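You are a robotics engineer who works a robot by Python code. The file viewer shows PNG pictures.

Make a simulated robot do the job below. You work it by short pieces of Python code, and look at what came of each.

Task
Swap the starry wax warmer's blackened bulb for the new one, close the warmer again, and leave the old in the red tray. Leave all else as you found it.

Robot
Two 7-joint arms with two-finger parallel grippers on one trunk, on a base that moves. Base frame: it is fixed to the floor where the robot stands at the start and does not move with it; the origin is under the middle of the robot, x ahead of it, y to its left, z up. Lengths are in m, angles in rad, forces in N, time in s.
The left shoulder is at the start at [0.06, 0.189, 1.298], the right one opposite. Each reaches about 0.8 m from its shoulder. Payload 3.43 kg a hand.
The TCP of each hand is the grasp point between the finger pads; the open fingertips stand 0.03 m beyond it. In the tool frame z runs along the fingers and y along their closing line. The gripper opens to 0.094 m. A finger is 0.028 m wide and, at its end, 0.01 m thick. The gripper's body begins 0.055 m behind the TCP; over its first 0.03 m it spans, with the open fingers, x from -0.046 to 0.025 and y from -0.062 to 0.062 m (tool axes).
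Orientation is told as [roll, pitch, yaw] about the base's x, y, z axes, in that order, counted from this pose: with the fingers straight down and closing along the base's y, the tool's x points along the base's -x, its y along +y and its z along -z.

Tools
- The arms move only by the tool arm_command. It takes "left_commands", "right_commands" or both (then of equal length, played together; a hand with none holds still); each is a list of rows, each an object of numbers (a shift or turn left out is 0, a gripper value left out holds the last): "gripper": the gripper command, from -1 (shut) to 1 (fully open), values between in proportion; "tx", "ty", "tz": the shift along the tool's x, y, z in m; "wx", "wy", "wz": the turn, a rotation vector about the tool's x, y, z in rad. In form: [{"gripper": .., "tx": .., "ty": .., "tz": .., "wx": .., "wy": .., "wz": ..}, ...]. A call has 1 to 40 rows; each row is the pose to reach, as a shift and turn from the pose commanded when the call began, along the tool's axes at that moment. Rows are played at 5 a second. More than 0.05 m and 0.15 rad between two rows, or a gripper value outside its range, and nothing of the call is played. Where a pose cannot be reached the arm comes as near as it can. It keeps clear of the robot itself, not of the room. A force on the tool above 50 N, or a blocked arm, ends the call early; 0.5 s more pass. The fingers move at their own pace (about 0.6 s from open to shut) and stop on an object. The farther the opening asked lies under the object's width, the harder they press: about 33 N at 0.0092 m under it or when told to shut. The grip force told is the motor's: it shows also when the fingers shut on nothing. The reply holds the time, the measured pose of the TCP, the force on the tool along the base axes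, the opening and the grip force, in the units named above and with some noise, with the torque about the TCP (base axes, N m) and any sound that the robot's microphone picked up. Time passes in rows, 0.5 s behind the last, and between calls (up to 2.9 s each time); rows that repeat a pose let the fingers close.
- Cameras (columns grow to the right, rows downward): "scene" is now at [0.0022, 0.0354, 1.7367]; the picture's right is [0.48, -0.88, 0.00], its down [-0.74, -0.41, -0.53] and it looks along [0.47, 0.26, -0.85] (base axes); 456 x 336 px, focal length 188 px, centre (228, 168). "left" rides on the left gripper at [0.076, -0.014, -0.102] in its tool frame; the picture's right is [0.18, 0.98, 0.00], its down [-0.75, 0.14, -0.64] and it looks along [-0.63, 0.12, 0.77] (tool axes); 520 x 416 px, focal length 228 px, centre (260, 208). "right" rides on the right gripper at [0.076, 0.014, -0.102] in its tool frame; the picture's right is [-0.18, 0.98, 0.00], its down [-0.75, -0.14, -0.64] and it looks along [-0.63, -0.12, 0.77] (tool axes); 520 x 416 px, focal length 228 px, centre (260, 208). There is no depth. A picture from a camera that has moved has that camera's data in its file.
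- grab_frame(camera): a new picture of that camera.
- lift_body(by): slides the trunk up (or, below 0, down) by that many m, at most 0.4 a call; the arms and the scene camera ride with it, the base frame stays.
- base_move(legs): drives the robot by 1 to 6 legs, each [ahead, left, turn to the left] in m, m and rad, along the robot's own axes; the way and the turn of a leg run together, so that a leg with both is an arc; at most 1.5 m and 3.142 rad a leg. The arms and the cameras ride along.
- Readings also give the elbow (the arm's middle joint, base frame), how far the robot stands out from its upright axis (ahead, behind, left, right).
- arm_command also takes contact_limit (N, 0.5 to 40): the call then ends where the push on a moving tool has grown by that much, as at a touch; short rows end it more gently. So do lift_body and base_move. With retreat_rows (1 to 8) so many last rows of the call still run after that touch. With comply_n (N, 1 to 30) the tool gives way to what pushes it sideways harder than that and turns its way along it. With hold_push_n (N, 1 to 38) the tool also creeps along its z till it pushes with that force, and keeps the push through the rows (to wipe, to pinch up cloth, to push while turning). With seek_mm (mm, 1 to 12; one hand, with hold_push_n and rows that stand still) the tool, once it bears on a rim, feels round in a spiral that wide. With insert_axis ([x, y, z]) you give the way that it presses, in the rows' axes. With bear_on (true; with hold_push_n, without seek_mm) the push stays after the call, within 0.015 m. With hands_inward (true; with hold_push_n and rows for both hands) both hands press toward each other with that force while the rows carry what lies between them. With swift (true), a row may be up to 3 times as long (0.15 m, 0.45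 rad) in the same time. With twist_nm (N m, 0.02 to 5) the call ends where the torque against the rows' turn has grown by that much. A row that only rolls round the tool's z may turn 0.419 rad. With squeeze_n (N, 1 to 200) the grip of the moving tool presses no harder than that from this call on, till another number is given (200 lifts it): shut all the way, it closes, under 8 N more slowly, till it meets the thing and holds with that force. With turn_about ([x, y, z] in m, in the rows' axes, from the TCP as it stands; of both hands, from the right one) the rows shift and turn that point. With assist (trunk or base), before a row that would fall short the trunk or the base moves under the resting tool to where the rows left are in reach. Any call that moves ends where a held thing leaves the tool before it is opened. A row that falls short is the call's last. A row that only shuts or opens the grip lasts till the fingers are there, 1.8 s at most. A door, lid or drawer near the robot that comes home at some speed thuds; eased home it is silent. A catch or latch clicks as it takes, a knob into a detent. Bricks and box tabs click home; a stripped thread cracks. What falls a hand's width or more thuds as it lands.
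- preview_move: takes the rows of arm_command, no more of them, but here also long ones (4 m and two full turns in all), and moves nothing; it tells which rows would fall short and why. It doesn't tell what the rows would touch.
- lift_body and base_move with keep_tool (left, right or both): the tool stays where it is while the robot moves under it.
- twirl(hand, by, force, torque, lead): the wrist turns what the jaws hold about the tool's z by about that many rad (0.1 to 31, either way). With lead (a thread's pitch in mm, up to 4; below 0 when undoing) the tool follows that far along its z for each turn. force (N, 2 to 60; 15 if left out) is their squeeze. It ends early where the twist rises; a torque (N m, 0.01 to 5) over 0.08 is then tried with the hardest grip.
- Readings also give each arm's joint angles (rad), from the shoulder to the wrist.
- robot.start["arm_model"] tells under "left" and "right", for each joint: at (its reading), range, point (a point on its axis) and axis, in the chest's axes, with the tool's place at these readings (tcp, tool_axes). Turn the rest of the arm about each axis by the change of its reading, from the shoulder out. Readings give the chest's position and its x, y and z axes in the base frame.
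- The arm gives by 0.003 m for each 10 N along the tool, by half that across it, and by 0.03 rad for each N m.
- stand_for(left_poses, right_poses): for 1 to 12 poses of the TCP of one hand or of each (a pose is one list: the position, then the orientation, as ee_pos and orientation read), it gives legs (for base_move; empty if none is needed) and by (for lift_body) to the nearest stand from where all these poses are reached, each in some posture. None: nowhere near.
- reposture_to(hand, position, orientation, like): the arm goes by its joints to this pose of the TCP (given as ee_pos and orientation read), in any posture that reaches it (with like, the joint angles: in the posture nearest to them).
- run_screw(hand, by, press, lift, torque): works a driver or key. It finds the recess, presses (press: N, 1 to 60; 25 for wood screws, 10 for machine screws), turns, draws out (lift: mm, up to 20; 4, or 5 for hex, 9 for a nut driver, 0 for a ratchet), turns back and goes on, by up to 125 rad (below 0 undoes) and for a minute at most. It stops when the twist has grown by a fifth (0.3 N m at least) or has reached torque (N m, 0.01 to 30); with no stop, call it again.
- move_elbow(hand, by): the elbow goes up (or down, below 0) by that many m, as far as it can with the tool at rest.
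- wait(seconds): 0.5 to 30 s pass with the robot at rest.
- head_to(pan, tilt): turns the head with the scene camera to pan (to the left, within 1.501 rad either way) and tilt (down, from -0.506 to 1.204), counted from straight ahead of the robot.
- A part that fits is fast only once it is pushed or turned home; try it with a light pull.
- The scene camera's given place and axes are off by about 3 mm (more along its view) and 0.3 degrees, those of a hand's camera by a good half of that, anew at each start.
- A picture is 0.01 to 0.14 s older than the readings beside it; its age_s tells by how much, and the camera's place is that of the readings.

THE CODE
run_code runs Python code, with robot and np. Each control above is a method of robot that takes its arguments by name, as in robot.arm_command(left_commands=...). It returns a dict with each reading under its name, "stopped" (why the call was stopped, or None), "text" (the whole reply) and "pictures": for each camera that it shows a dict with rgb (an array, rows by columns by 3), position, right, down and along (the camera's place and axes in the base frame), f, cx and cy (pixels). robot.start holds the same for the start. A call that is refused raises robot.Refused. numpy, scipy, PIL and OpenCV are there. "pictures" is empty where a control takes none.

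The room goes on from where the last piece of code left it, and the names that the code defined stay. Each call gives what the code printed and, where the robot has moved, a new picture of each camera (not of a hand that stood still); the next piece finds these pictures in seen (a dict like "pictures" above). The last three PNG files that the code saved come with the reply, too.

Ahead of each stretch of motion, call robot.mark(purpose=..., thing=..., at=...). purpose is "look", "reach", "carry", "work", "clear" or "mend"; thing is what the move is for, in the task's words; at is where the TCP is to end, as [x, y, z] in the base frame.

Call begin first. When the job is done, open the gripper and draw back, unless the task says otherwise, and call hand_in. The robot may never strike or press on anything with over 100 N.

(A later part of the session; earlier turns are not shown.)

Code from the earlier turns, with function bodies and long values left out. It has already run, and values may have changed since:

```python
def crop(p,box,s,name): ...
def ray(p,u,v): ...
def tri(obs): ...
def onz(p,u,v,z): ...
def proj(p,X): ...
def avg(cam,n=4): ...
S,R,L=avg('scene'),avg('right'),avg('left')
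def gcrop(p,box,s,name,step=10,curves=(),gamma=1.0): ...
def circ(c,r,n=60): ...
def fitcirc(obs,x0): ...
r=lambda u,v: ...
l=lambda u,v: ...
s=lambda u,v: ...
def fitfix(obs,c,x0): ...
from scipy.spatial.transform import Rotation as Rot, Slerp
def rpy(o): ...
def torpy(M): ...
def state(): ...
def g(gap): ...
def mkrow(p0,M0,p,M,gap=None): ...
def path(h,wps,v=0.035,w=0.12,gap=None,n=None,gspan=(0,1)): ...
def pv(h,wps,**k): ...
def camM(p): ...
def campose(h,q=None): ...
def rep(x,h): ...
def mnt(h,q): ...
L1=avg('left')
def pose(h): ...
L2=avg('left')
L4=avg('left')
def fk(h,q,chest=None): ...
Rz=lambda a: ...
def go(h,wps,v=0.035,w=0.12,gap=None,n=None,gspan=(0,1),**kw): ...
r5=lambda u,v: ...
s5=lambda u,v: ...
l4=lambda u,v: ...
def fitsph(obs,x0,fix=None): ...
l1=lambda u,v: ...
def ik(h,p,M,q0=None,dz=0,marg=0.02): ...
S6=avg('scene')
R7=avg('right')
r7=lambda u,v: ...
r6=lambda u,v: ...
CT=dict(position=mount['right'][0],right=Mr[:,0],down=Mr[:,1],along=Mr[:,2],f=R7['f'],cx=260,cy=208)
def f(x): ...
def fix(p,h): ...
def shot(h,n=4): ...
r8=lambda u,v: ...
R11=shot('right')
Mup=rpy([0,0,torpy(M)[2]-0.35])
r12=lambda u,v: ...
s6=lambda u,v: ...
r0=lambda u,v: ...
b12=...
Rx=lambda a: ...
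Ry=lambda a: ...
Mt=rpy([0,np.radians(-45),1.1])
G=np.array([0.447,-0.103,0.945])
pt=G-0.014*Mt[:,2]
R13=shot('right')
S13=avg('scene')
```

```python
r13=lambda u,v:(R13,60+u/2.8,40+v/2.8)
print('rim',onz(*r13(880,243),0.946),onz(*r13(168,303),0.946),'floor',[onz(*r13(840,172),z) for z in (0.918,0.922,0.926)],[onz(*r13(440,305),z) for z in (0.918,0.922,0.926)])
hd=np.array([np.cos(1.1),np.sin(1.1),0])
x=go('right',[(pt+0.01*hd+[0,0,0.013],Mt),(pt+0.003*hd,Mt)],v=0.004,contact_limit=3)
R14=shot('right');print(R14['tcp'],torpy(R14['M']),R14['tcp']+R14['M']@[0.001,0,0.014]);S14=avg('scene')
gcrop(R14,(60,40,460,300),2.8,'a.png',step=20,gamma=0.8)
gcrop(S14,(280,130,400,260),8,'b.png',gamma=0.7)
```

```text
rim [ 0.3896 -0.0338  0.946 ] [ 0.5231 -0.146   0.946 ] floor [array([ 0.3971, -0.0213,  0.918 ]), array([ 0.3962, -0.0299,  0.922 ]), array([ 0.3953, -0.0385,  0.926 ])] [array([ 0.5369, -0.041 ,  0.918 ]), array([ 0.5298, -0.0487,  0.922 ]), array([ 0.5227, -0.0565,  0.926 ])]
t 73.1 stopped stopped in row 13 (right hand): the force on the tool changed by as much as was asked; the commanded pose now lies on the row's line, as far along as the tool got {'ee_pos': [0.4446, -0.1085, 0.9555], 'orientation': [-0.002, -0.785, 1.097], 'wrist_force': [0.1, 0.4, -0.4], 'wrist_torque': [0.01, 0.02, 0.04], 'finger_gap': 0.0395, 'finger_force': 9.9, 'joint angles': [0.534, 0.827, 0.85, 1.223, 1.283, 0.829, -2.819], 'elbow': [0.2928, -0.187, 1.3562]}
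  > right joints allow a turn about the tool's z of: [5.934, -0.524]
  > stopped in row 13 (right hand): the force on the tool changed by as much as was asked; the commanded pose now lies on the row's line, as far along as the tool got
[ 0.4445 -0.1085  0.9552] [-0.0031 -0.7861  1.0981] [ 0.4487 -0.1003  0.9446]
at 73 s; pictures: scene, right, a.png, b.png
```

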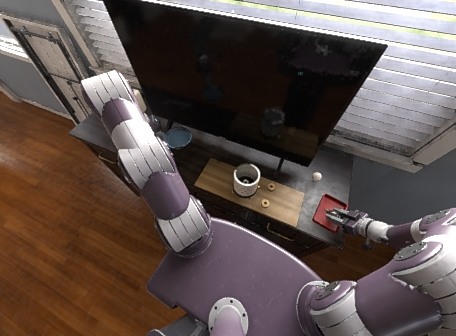

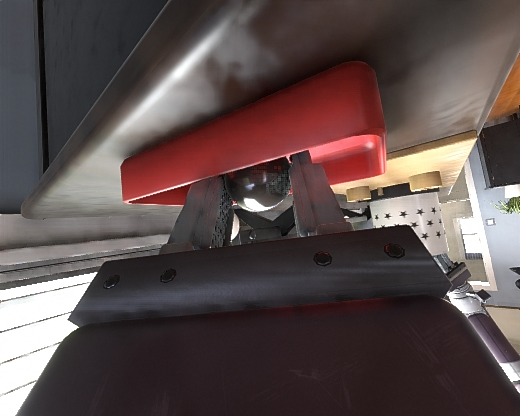

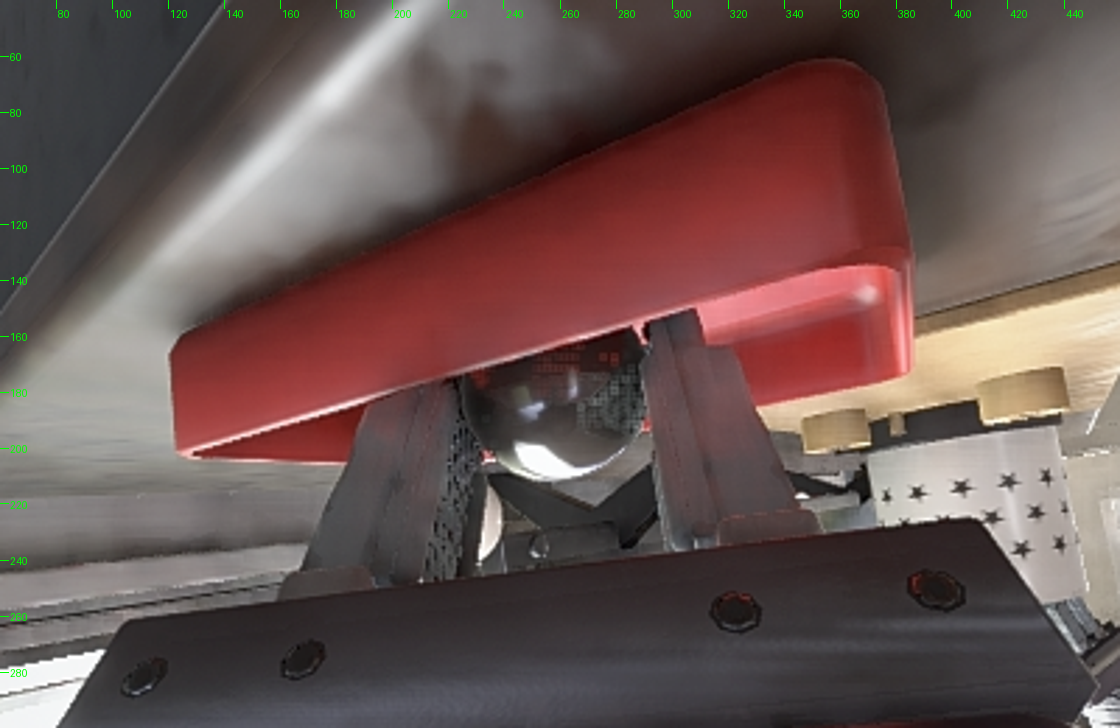

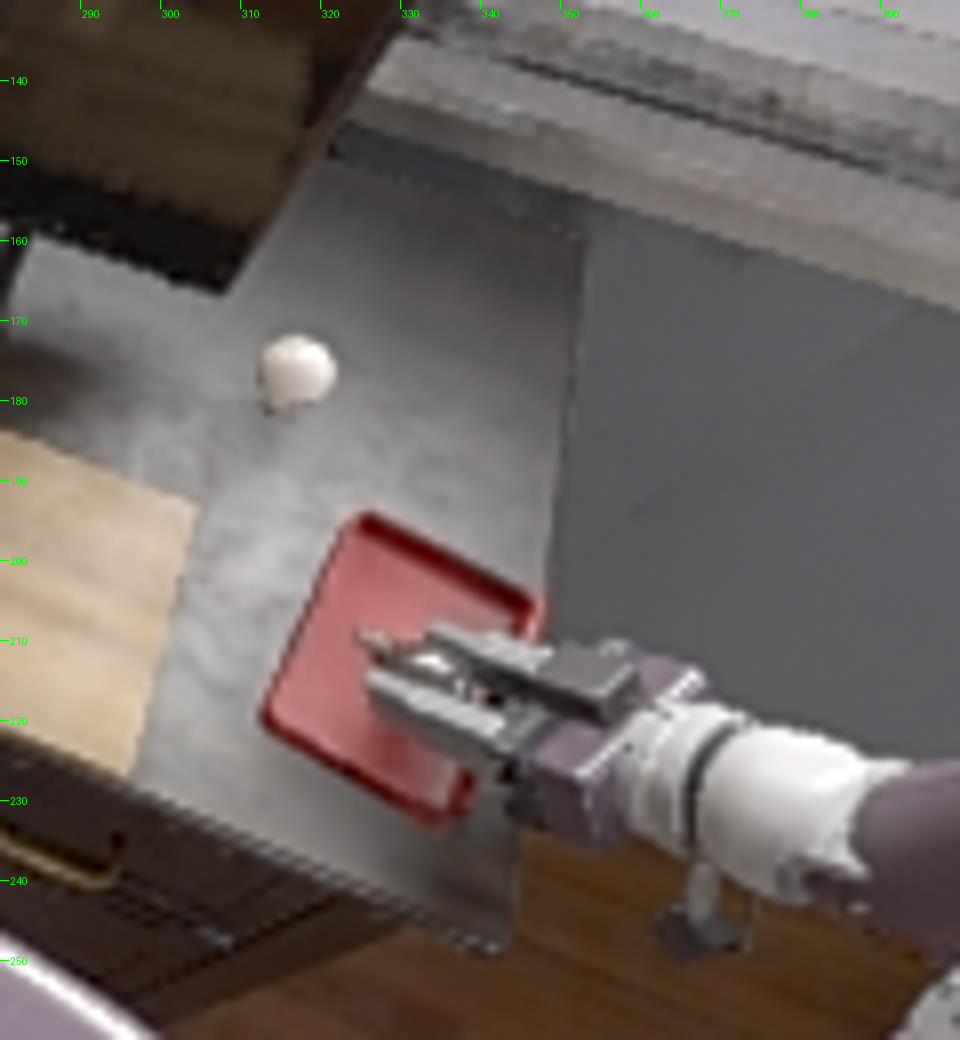

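```python
l1b=lambda u,v:(L1,80+u/16,145+v/16); r7b=lambda u,v:(R7,95+u/16,222+v/16); s13=lambda u,v:(S13,280+u/8,130+v/8); r14=lambda u,v:(R14,60+u/2.8,40+v/2.8)
nb=[l1b(176,375),l1b(215,275),l1b(300,207),l1b(400,188),l1b(205,460),l1b(300,530),l1b(410,548),l1b(520,523),l1b(590,450),l1b(613,370),r7b(210,590),r7b(235,485),r7b(320,395),r7b(657,520),r7b(648,440),s13(258,370),s13(297,334),s13(337,371),s13(305,407),r14(502,515),r14(492,550)]
print(fitsph(nb,[.6,.015,.96,.02]));print(fitsph(nb,[.6,.015,.96,.02],{3:.02}))
print('tv',tri([(L,35,219),(L1,124,190.5),s13(226,295),r14(488,474)]))
N=np.array([0.594,0.016,0.962]);Mn=rpy([0,0,1.42])
p,M,_=pose('right')
robot.mark(purpose='clear',thing="old bulb",at=(p+[0,0,0.06]).tolist())
x=robot.arm_command(right_commands=[dict(gripper=g(0.06))]);rep(x,'right')
pre=N+[-0.003,-0.018,0.075]
wps=[(p+[0,-0.005,0.045],M),([0.51,-0.07,1.04],Rot.from_matrix([M,Mn]).mean([.35,.65]).as_matrix()),(pre,Mn)]
pv('right',wps+[(N+[0,0,0.014],Mn)])
```

```text
(array([0.5918, 0.0157, 0.9621, 0.0216]), array([ 0.5, -0.1, -0.1,  0.1,  0.8,  0.3, -0.3, -0.5, -0.8, -0.3, -0.8, -0.3,  0.4,  0.1,  1.2, -0.3,  0.2,  0.1, -0.1,  0.2, -0.3]))
(array([0.5907, 0.0168, 0.9629, 0.02  ]), array([ 1.1,  0.4,  0.4,  0.6,  1.4,  1. ,  0.4,  0.2, -0. ,  0.3, -0.1,  0.3,  1. ,  0.8,  1.9, -0.2,  0.5,  0.6,  0.2,  0.1, -0.4,  0.4]))
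tv (array([0.6222, 0.062 , 0.9555]), [0.0083, 0.0114, 0.0082, 0.0233])
t 73.9 stopped None {'ee_pos': [0.4446, -0.1083, 0.9564], 'orientation': [-0.001, -0.784, 1.097], 'wrist_force': [-0.7, 0.5, 0.4], 'mean force': [-0.1, -0.45, 0.13], 'wrist_torque': [0.0, 0.0, 0.02], 'finger_gap': 0.0604, 'finger_force': 0.0, 'joint angles': [0.534, 0.827, 0.852, 1.225, 1.283, 0.827, -2.819], 'elbow': [0.2928, -0.187, 1.3562]}
  > right joints allow a turn about the tool's z of: [5.934, -0.524]
every row is in reach
at 74 s; pictures: scene, right
```

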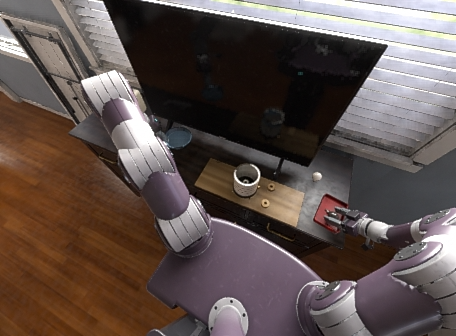

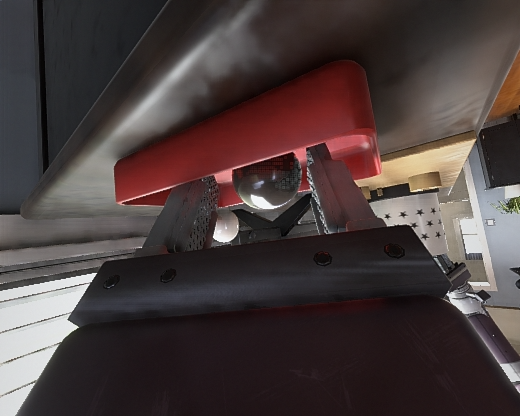

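```python
R15=shot('right')
gcrop(R15,(200,190,330,255),8,'a.png',step=5,gamma=0.5)
robot.mark(purpose='reach',thing="new bulb",at=(N+[0,0,0.014]).tolist())
x=go('right',wps,gap=0.064)
R16=shot('right');print(R16['tcp'],torpy(R16['M']));S16=avg('scene')
gcrop(R16,(140,40,400,270),4,'b.png',gamma=0.7,curves=[circ(N,.02,20),N-[0,0,.043]])
gcrop(S16,(270,110,390,240),8,'c.png',gamma=0.7)
```

```text
t 77.0 stopped None {'ee_pos': [0.5924, -0.0015, 1.0377], 'orientation': [0.002, 0.002, 1.418], 'wrist_force': [0.5, -0.1, 0.1], 'wrist_torque': [0.0, 0.01, 0.03], 'finger_gap': 0.0631, 'finger_force': 0.0, 'joint angles': [-0.091, 1.075, 0.206, 0.979, -0.002, 0.883, -1.328], 'elbow': [0.3592, -0.0227, 1.3883]}
  > right joints allow a turn about the tool's z of: [4.189, -1.571]
[ 0.5922 -0.0006  1.0368] [0.0022 0.0012 1.4169]
at 77 s; pictures: scene, right, a.png, b.png, c.png
```

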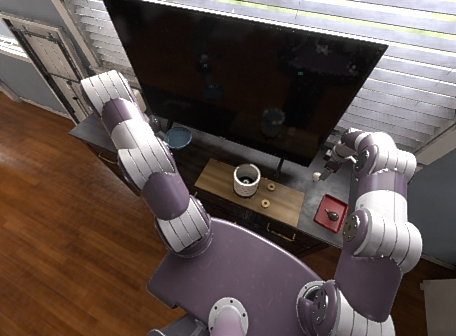

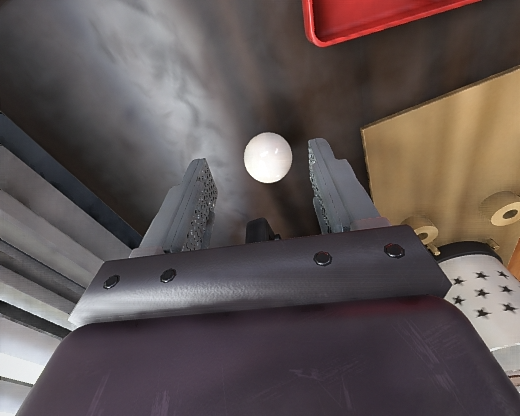

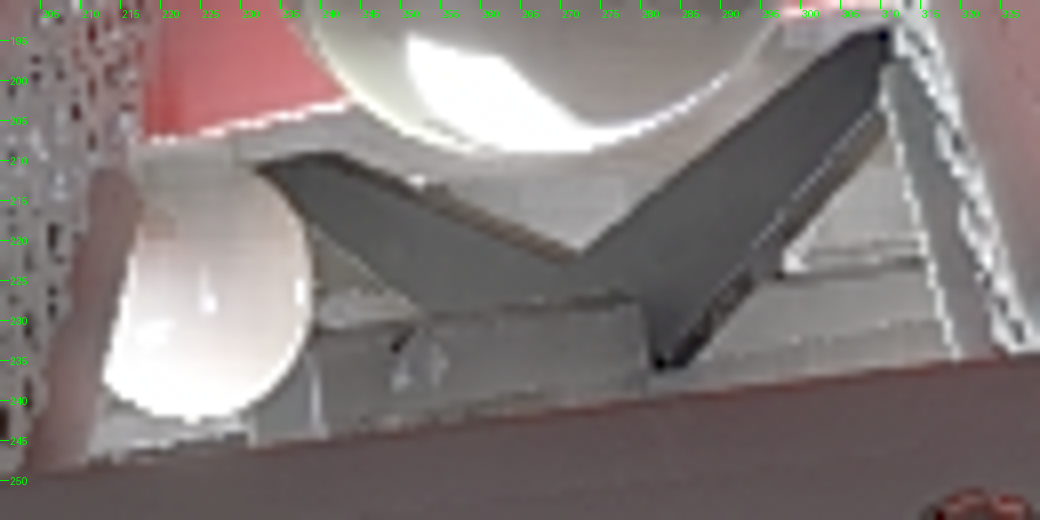

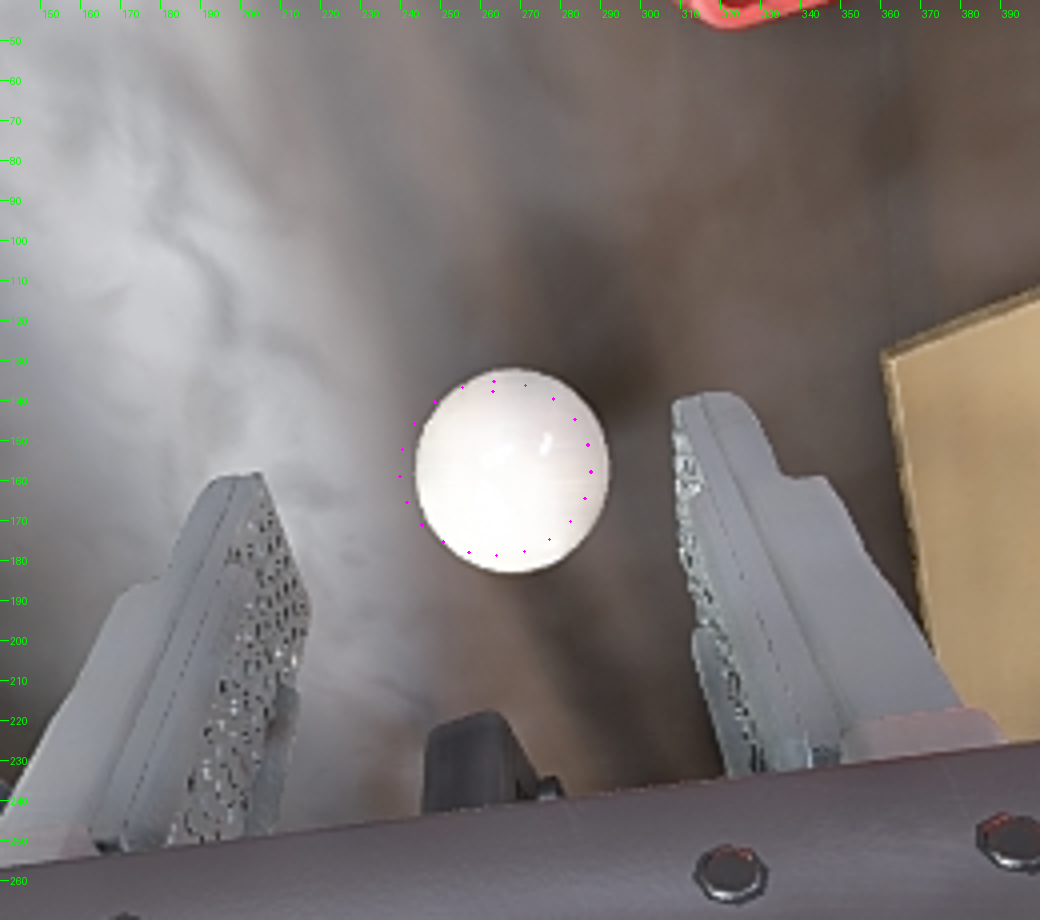

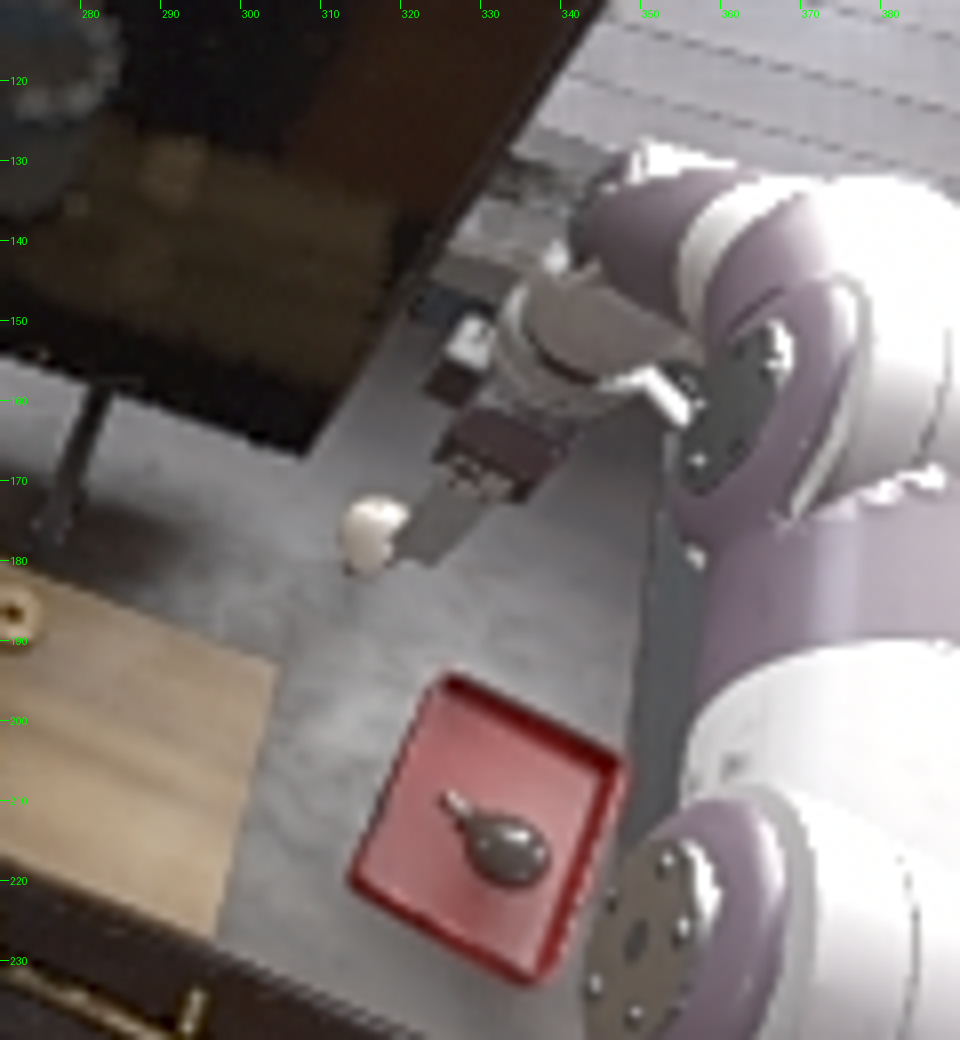

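```python
from scipy.ndimage import map_coordinates
def edgepts(p,c,r0,r1,angs,sign=-1):
    gimg=p['rgb'].astype(float).mean(2);out=[]
    for a in np.radians(angs):
        rr=np.arange(r0,r1,0.1);u=c[0]+rr*np.cos(a);v=c[1]+rr*np.sin(a)
        s_=map_coordinates(gimg,[v-0.5,u-0.5],order=3);d=np.gradient(s_);i=np.argmax(sign*d if sign else abs(d));out.append((p,u[i],v[i]))
    return out
r16=lambda u,v:(R16,140+u/4,40+v/4); r15=lambda u,v:(R15,200+u/8,190+v/8)
e16=edgepts(R16,(268,157.7),20,30,range(0,360,15))
e15=edgepts(R15,(223.5,226),11,20,range(-45,140,15))
f1=fitsph(e16+e15,[.6,.015,.96,.02]);print(f1)
print(fitsph(e16+e15+nb,[.6,.015,.96,.02])[0])
for rr in [.02,.0205,.021]:print(fitsph(e16,[.6,.015,.96,.02],{3:rr})[0])
print('tv',tri([(L,35,219),(L1,124,190.5),s13(226,295),r16(497,712)]))
print('tv2',tri([r15(313,330),r16(497,712)]), onz(*r16(430,728),0.97))
```

```text
(array([0.5905, 0.0165, 0.9628, 0.0203]), array([-0.6, -0.7, -0.5, -0.3,  0.1,  0.1,  0.2,  0.1,  0. , -0.1, -0. , -0.5, -0.3, -0.4, -0.1,  0.1,  0. ,  0.2,  0.4,  0.2,  0.1, -0.2, -0.3,
       -0.4,  1.5,  1.1,  0.2, -0.7,  0.1,  0. ,  0.3,  0.4,  0.6,  0.9,  0.5,  0.3, -0.5]))
[0.5905 0.0166 0.9626 0.0204]
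[0.5903 0.0155 0.9647 0.02  ]
[0.5908 0.0176 0.9604 0.0205]
[0.5914 0.0198 0.9561 0.021 ]
tv (array([0.613 , 0.0692, 0.9742]), [0.0017, 0.0001, 0.0024, 0.001])
tv2 (array([0.6125, 0.0725, 0.9709]), [0.0005, 0.0005]) [0.6305 0.0723 0.97  ]
at 77 s; pictures: none, as the robot has not moved
```

```python
N=np.array([0.5905,0.0166,0.9627]);GT=np.array([0.0,0.0008,0.0155])
pn=N-Mn@GT
x=go('right',[(pn+[0,0,0.035],Mn),(pn,Mn)],v=0.012,gap=0.056,contact_limit=4)
R17=shot('right');print(R17['tcp'],torpy(R17['M']));S17=avg('scene')
e17=[(CT,u,v) for _,u,v in edgepts(R17,(261,179),29,41,range(0,360,15))]
print(fitsph(e17,[0,0,.015,.02],{3:.0203}));print(fitsph(b12,[0,0,.015,.02],{3:.0203})[0])
gcrop(R17,(180,110,340,250),6,'a.png',gamma=0.8)
gcrop(S17,(270,110,390,240),8,'c.png',gamma=0.7)
```

```text
t 80.0 stopped None {'ee_pos': [0.5921, 0.0143, 0.9758], 'orientation': [-0.002, 0.0, 1.424], 'wrist_force': [0.4, -0.2, -0.2], 'wrist_torque': [-0.02, 0.0, -0.02], 'finger_gap': 0.0574, 'finger_force': 0.1, 'joint angles': [-0.12, 1.223, 0.209, 0.887, 0.002, 0.819, -1.309], 'elbow': [0.3668, -0.0128, 1.3438]}
  > right joints allow a turn about the tool's z of: [4.189, -1.571]
[0.5924 0.0151 0.9775] [-0.0017 -0.0026  1.4247]
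(array([-0.0008,  0.0013,  0.0149,  0.0203]), array([-0.3, -0.7, -0.3,  0.1,  0.2,  0.5,  0.3,  0. , -0.1, -0.8, -2.1,  6.1, -2.1, -1.2, -1. , -0.3,  0. ,  0.2,  0.6,  0.6,  0.5,  0.2, -0.1,
       -0.4,  0. ]))
[0.0005 0.001  0.0156 0.0203]
at 80 s; pictures: scene, right, a.png, c.png
```

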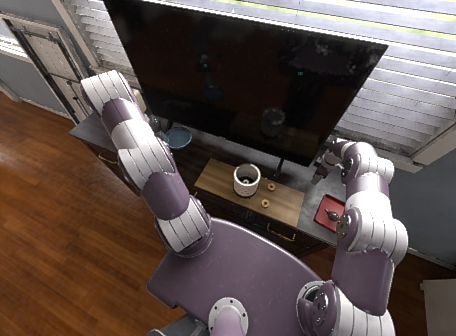

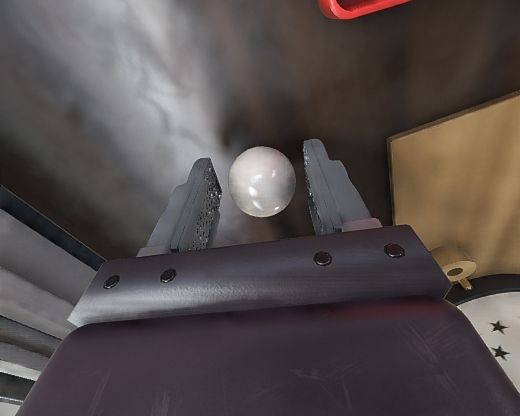

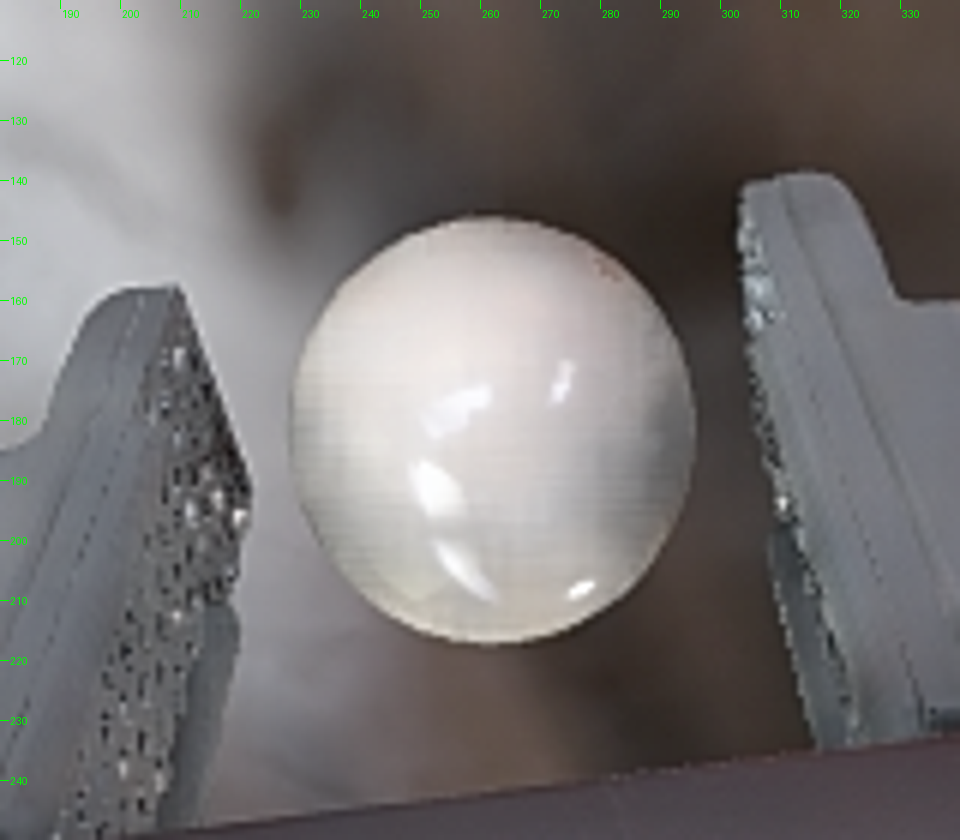

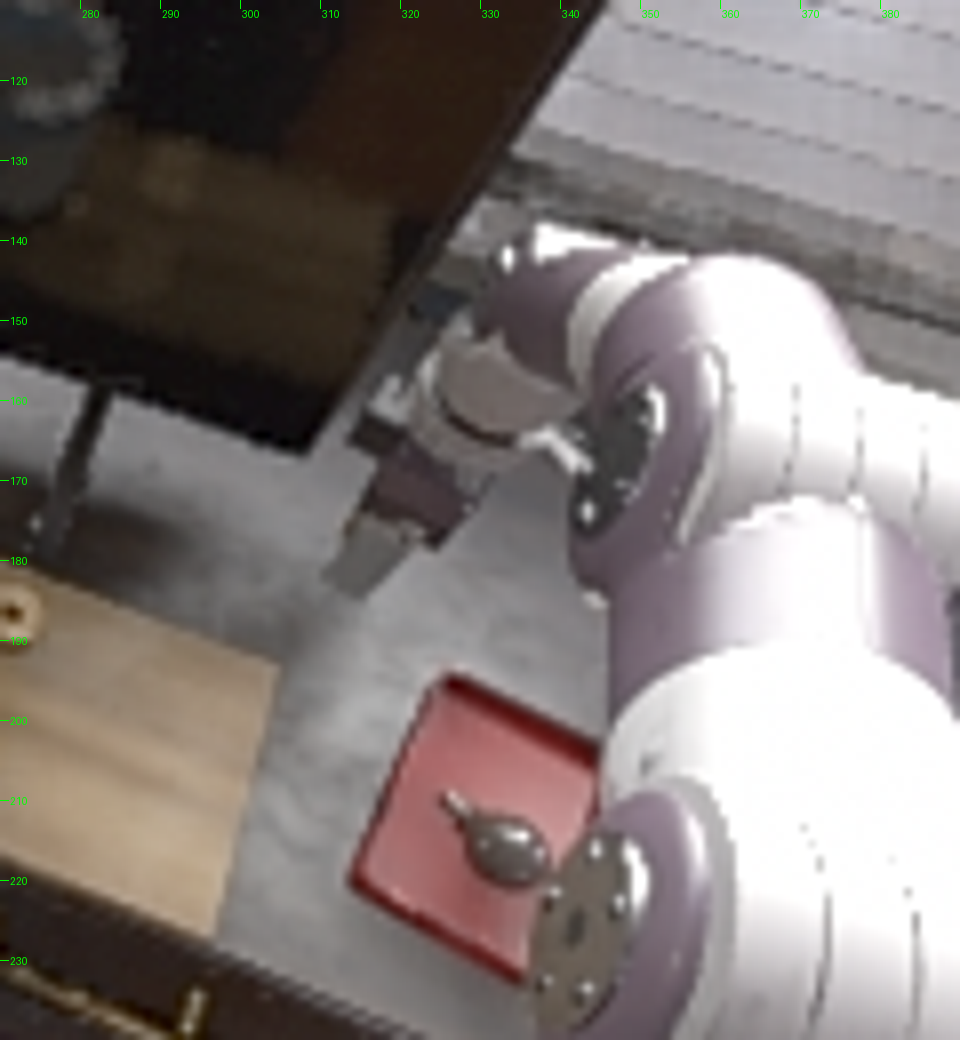

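```python
x=robot.arm_command(right_commands=[dict(tx=-0.0006,ty=0.0004,gripper=g(0.05)),dict(tx=-0.0006,ty=0.0004,gripper=-1)],squeeze_n=14);rep(x,'right')
R18=shot('right');print(R18['tcp'],torpy(R18['M']))
angs=list(range(45,136,10))+list(range(215,326,10))
e18=[(CT,u,v) for _,u,v in edgepts(R18,(261,180),29,41,angs)]
print(fitsph(e18,[0,0,.015,.02],{3:.0203}))
gcrop(R18,(180,110,340,250),6,'a.png',gamma=0.8)
Mi=rpy([0,0,2.2])
p,M,_=pose('right')
wps=[(p+[-0.003,-0.004,0.035],M),([0.50,0.03,1.085],M),([0.43,0.16,1.135],rpy([0,0,1.8])),([0.3945,0.298,1.128],Mi)]
pv('right',wps)
```

```text
t 81.6 stopped None {'ee_pos': [0.5906, 0.0163, 0.9775], 'orientation': [0.003, 0.005, 1.426], 'wrist_force': [-0.1, -0.5, -1.3], 'wrist_torque': [0.02, 0.01, -0.01], 'finger_gap': 0.0396, 'finger_force': 11.9, 'joint angles': [-0.124, 1.225, 0.208, 0.885, -0.003, 0.826, -1.302], 'elbow': [0.3708, -0.0131, 1.3445]}
  > right joints allow a turn about the tool's z of: [4.189, -1.571]
[0.5907 0.0159 0.9774] [0.0031 0.0037 1.4259]
(array([ 0.0005, -0.0002,  0.0147,  0.0203]), array([ 0.4,  0.4, -3.5,  0.4,  0.6,  0.3,  0.1, -0.2, -1.8,  3.7, -1.1, -0.9, -0.4, -0. ,  0. ,  0.3,  0.1,  0.2,  0.5,  0.4,  0.2,  0.2,  0. ]))
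every row is in reach
at 82 s; pictures: scene, right, a.png
```

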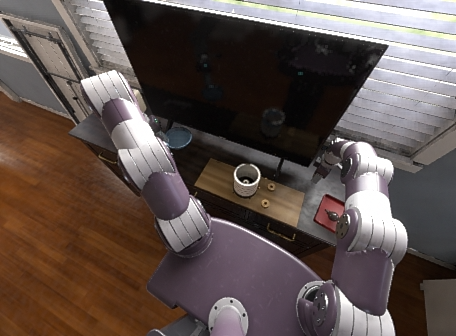

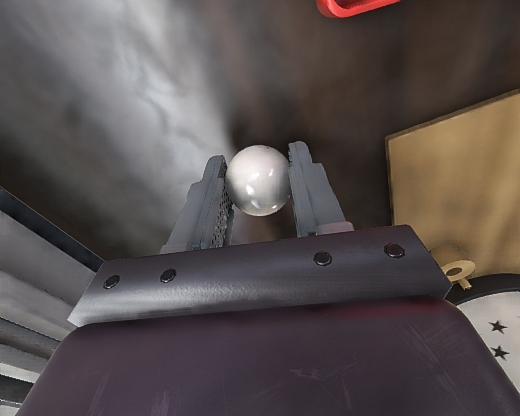

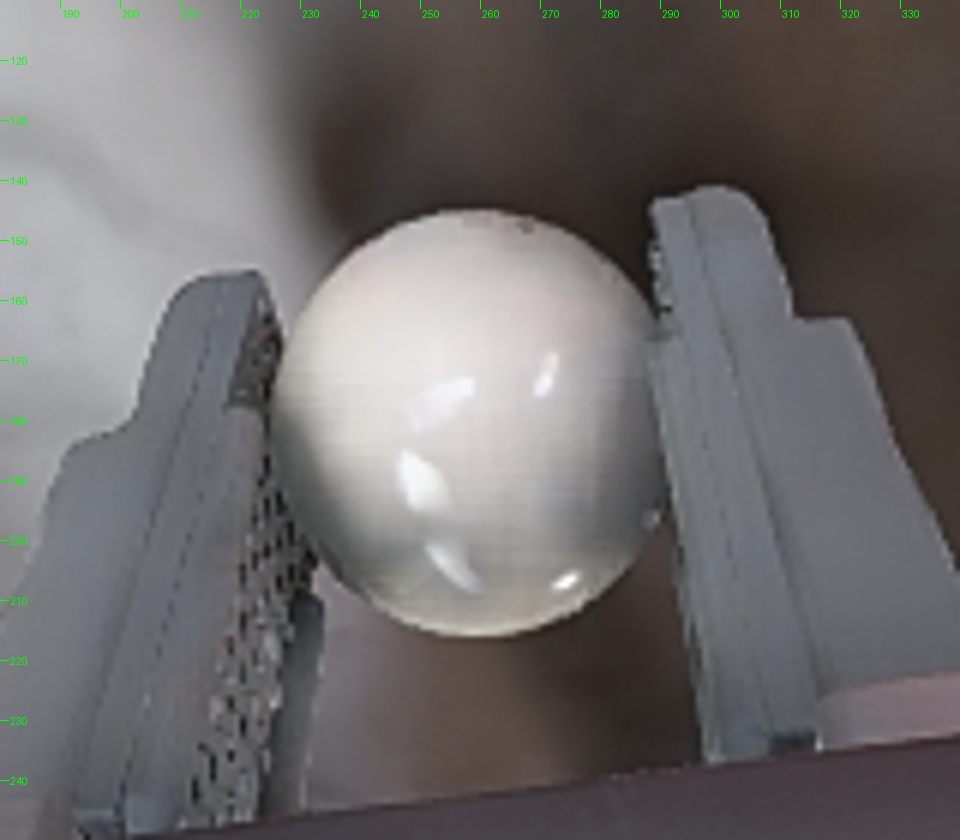

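```python
Mi=rpy([0,0,2.4])
wps=[(p+[-0.003,-0.004,0.035],M),([0.50,0.02,1.085],M),([0.425,0.16,1.135],rpy([0,0,1.9])),([0.3945,0.298,1.128],Mi)]
robot.mark(purpose='carry',thing="new bulb",at=[0.3945,0.298,1.03])
x=go('right',wps,v=0.032)
R19=shot('right');print(R19['tcp'],torpy(R19['M']));S19=avg('scene')
gcrop(R19,(180,50,340,230),6,'a.png',gamma=0.7)
gcrop(S19,(220,140,280,205),14,'c.png',gamma=0.7)
```

```text
t 85.5 stopped None {'ee_pos': [0.393, 0.3, 1.128], 'orientation': [-0.004, 0.008, 2.398], 'wrist_force': [-0.3, -0.2, -0.3], 'wrist_torque': [0.0, 0.02, -0.02], 'finger_gap': 0.0396, 'finger_force': 11.9, 'joint angles': [-0.812, 0.675, 0.305, 1.302, -0.009, 0.852, -1.583], 'elbow': [0.23, 0.1336, 1.486]}
  > right joints allow a turn about the tool's z of: [4.538, -1.396]
[0.3928 0.2981 1.129 ] [-0.0059  0.0081  2.3972]
at 85 s; pictures: scene, right, a.png, c.png
```

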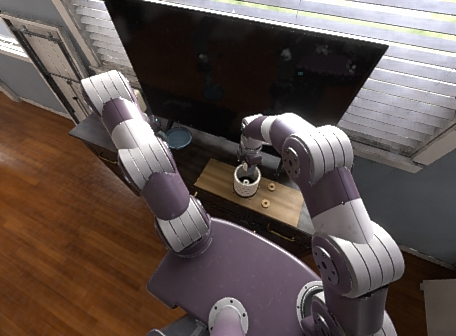

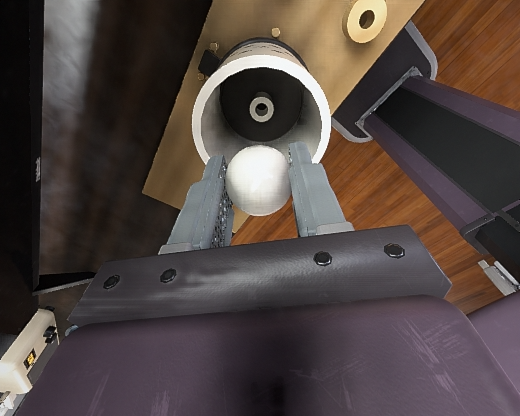

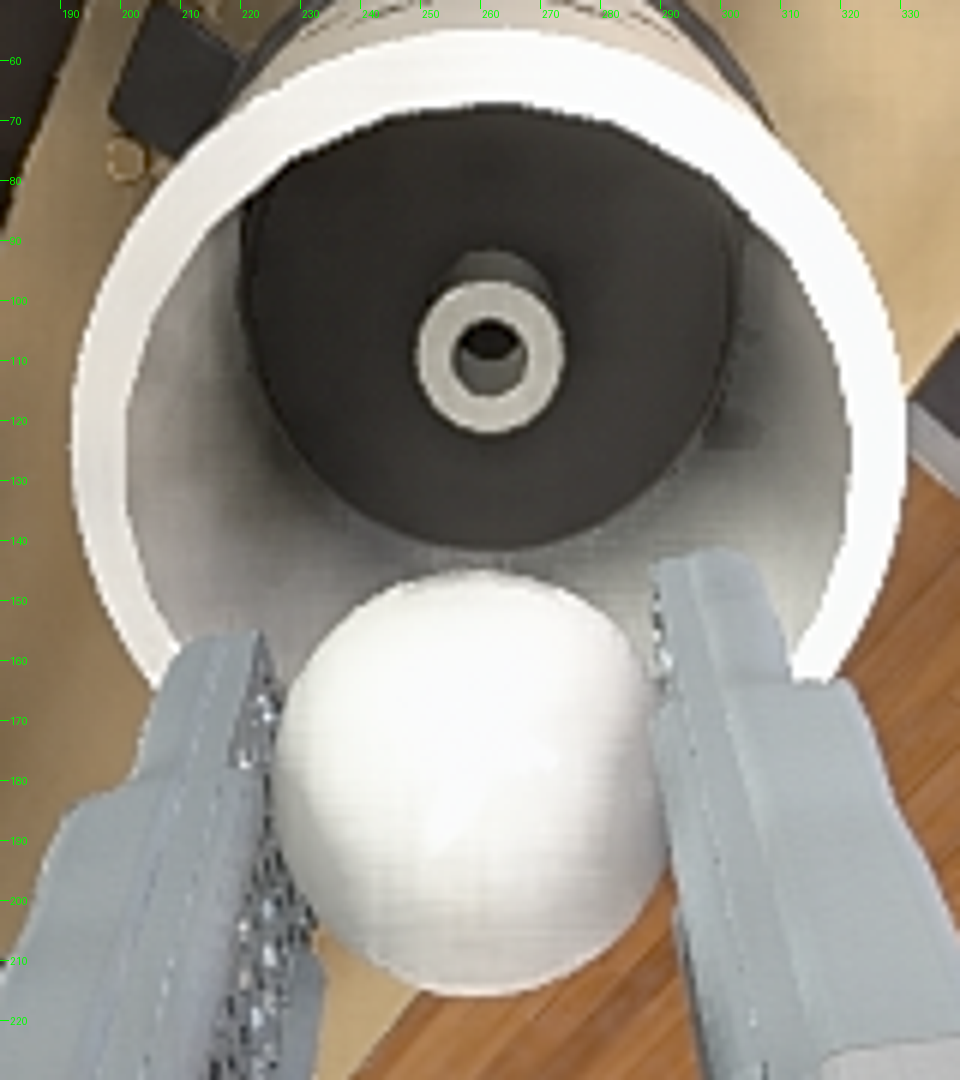

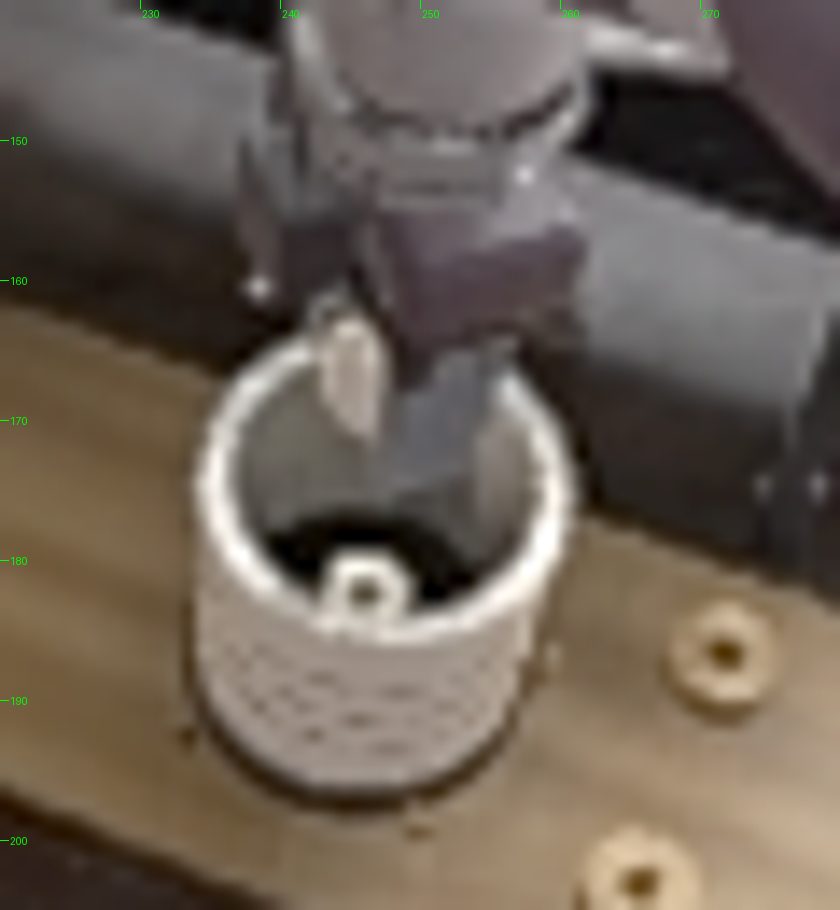

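```python
r19=lambda u,v:(R19,180+u/6,50+v/6)
print(tri([r19(490,357),r12(504,397)]),tri([r19(490,357),r12(504,397),(S19,220+365/14,140+593/14)]))
for z in [0.972,0.976,0.98]:print(onz(*r19(490,357),z),onz(*r12(504,397),z))
K=np.array([0.3942,0.2985])
x=go('right',[([*K,1.052],Mi)],v=0.02)
R20=shot('right');print(R20['tcp'],torpy(R20['M']))
gcrop(R20,(220,90,300,170),12,'a.png',step=5,gamma=0.5,curves=[circ([*K,.977],.013,24),circ([*K,.977],.006,16)])
gcrop(R11,(220,90,300,170),12,'b.png',step=5,gamma=0.5,curves=[circ([*K,.977],.013,24),circ([*K,.977],.006,16)])
```

```text
(array([0.3903, 0.2994, 0.9659]), [0.0006, 0.0006]) (array([0.3934, 0.297 , 0.9785]), [0.0009, 0.0019, 0.0012])
[0.3918 0.2976 0.972 ] [0.3915 0.2993 0.972 ]
[0.3925 0.2967 0.976 ] [0.3927 0.2991 0.976 ]
[0.3932 0.2958 0.98  ] [0.3938 0.2988 0.98  ]
t 87.2 stopped None {'ee_pos': [0.3948, 0.2985, 1.0485], 'orientation': [-0.001, -0.001, 2.396], 'wrist_force': [-0.6, 0.3, -0.1], 'wrist_torque': [0.02, -0.01, -0.02], 'finger_gap': 0.0396, 'finger_force': 12.0, 'joint angles': [-0.806, 0.82, 0.36, 1.248, 0.003, 0.71, -1.595], 'elbow': [0.2527, 0.1487, 1.4355]}
  > right joints allow a turn about the tool's z of: [4.538, -1.396]
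[0.3952 0.2993 1.0502] [-0.0003 -0.0047  2.3969]
at 87 s; pictures: scene, right, a.png, b.png
```

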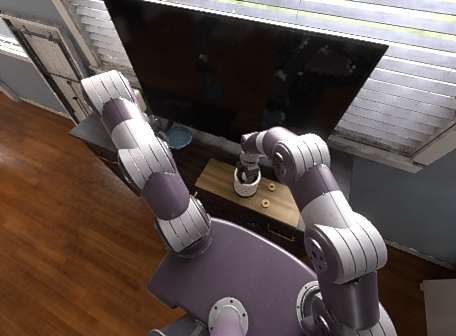

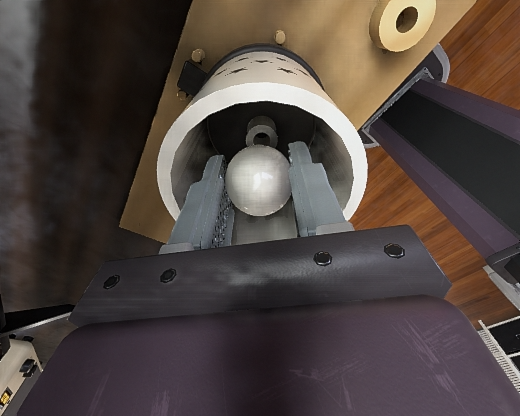

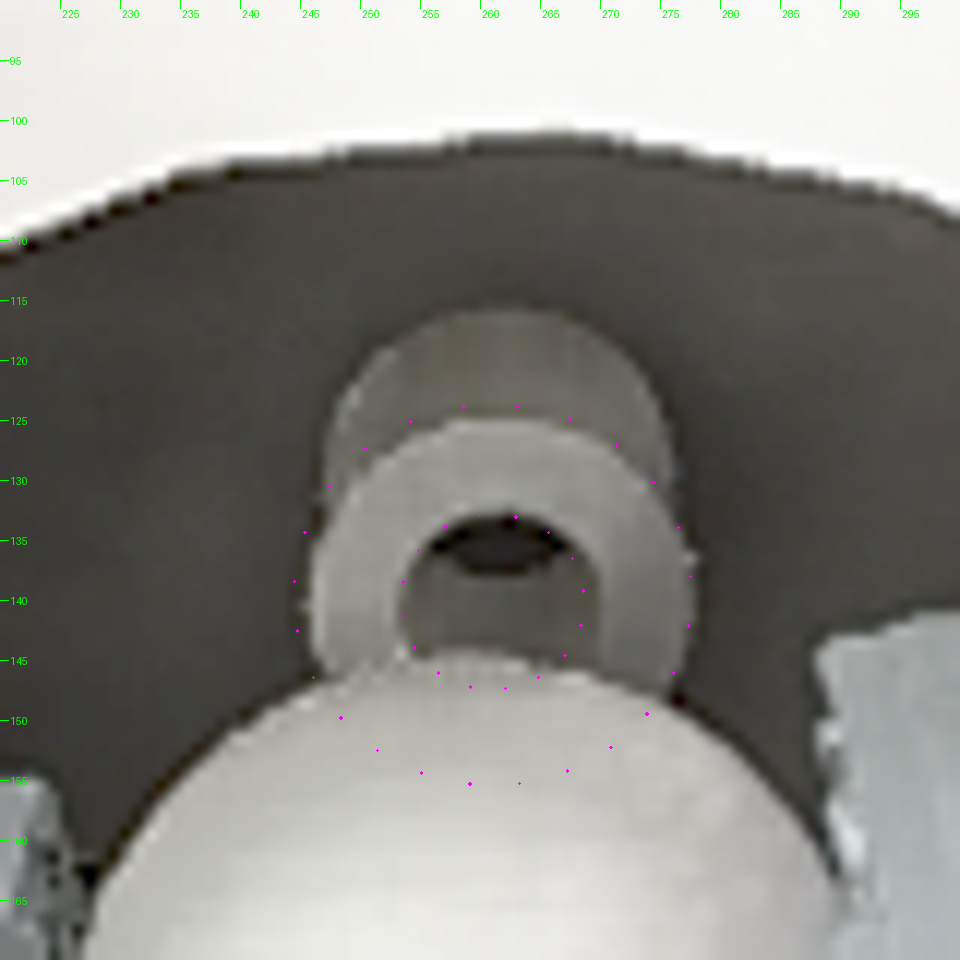

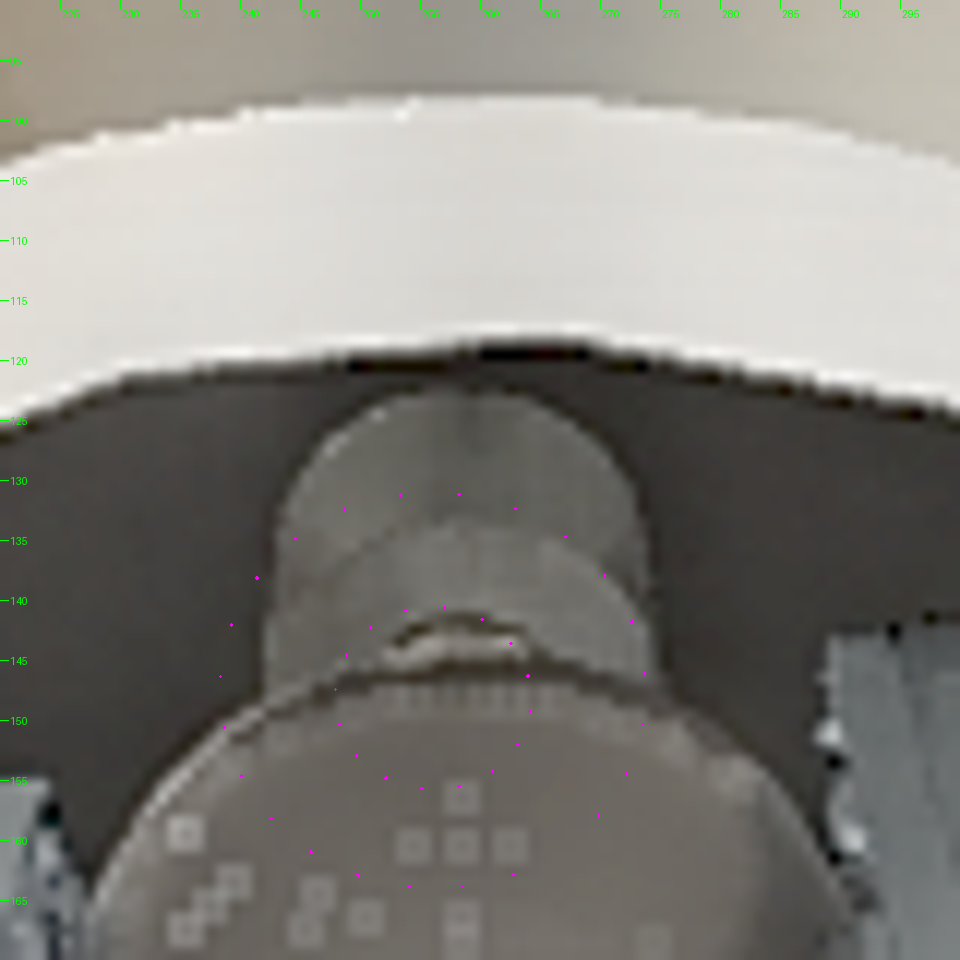

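```python
for zz in [0.070,0.073,0.076]:
    print(onz(CT,261.8,140.5,zz),onz(CT,258.3,149.3,zz-0.015))
q=onz(CT,261.8,140.5,0.073)
dx,dy=q[0]-0.0002,q[1]-0.0000
rows=[dict(tx=dx*min(1,k/2),ty=dy*min(1,k/2),tz=0.002*k) for k in range(1,14)]
x=robot.arm_command(right_commands=rows,contact_limit=3);rep(x,'right')
R21=shot('right');print(R21['tcp'],torpy(R21['M']))
gcrop(R21,(210,110,310,230),8,'a.png',step=5,gamma=0.5)
```

```text
[0.0012 0.0021 0.07  ] [ 0.0015 -0.0005  0.055 ]
[-0.0001  0.0019  0.073 ] [ 0.0001 -0.0008  0.058 ]
[-0.0014  0.0016  0.076 ] [-0.0013 -0.0011  0.061 ]
t 90.0 stopped stopped in row 12 (right hand): the force on the tool changed by as much as was asked; the commanded pose now lies on the row's line, as far along as the tool got {'ee_pos': [0.3927, 0.2979, 1.0291], 'orientation': [-0.001, 0.001, 2.396], 'wrist_force': [-1.8, -1.6, 1.5], 'wrist_torque': [-0.03, 0.02, -0.01], 'finger_gap': 0.0396, 'finger_force': 11.3, 'joint angles': [-0.806, 0.862, 0.372, 1.229, 0.002, 0.679, -1.595], 'elbow': [0.2537, 0.1548, 1.4252]}
  > right joints allow a turn about the tool's z of: [4.538, -1.396]
  > stopped in row 12 (right hand): the force on the tool changed by as much as was asked; the commanded pose now lies on the row's line, as far along as the tool got
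[0.394  0.2964 1.0287] [-0.0004 -0.0027  2.3972]
at 90 s; pictures: scene, right, a.png
```

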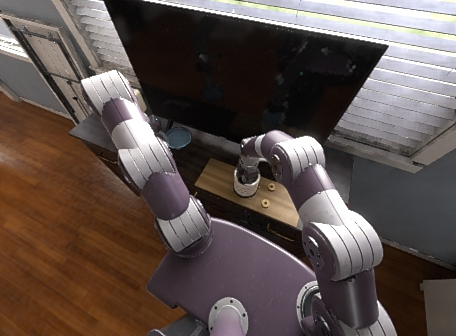

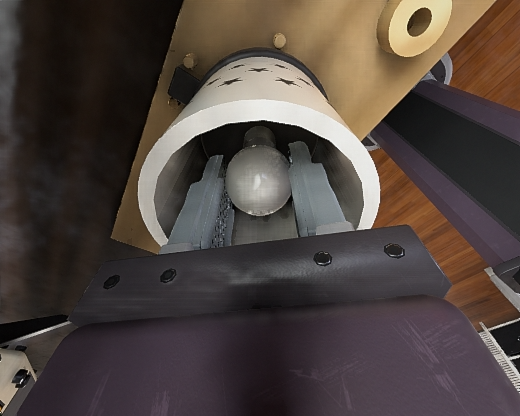

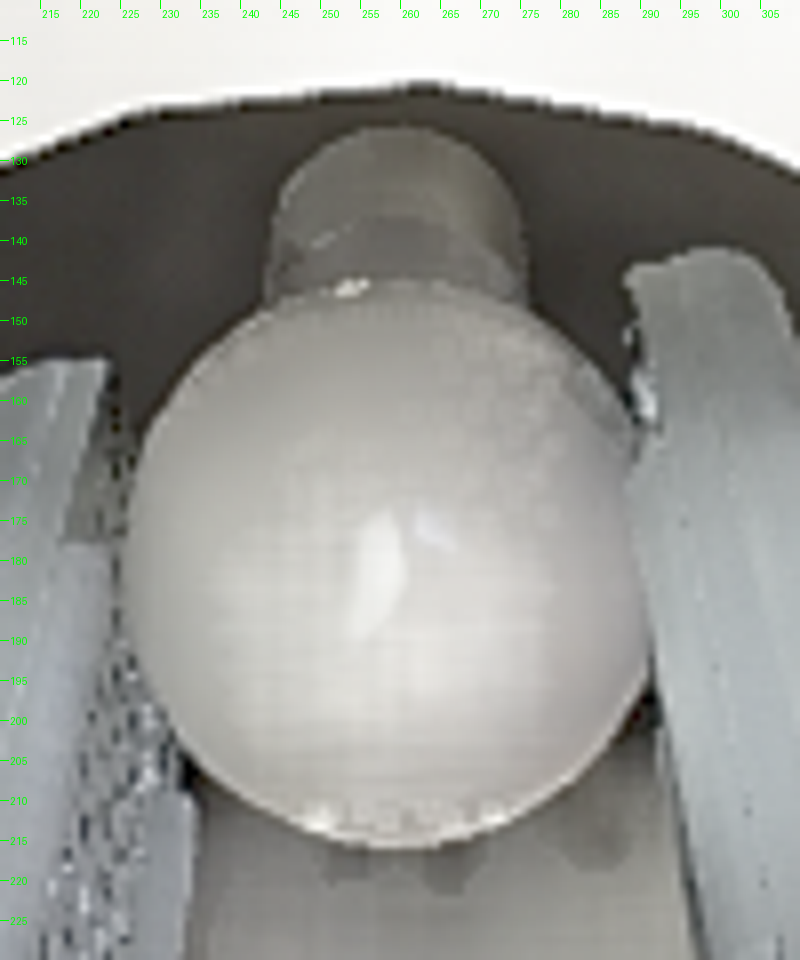

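```python
robot.mark(purpose='work',thing="new bulb",at=[0.394,0.297,1.022])
rows=[dict(wz=float(a)) for a in [0.12]+list(np.linspace(0.38,3.9,12))+[4.0]]
x=robot.arm_command(right_commands=rows,hold_push_n=3,twist_nm=0.2);rep(x,'right')
R22=shot('right');print(R22['tcp'],torpy(R22['M']))
gcrop(R22,(210,110,310,230),8,'a.png',step=5,gamma=0.5)
```

```text
t 93.2 stopped None {'ee_pos': [0.3942, 0.2967, 1.0279], 'orientation': [-0.002, 0.001, -1.595], 'wrist_force': [0.1, -4.4, 1.2], 'wrist_torque': [-0.12, -0.14, 0.0], 'finger_gap': 0.0396, 'finger_force': 12.1, 'joint angles': [-0.805, 0.864, 0.38, 1.216, 0.005, 0.681, 2.391], 'elbow': [0.2554, 0.1542, 1.4231]}
  > right joints allow a turn about the tool's z of: [0.524, -5.411]
[0.3947 0.298  1.0278] [-0.0028  0.0013 -1.5951]
at 93 s; pictures: scene, right, a.png
```

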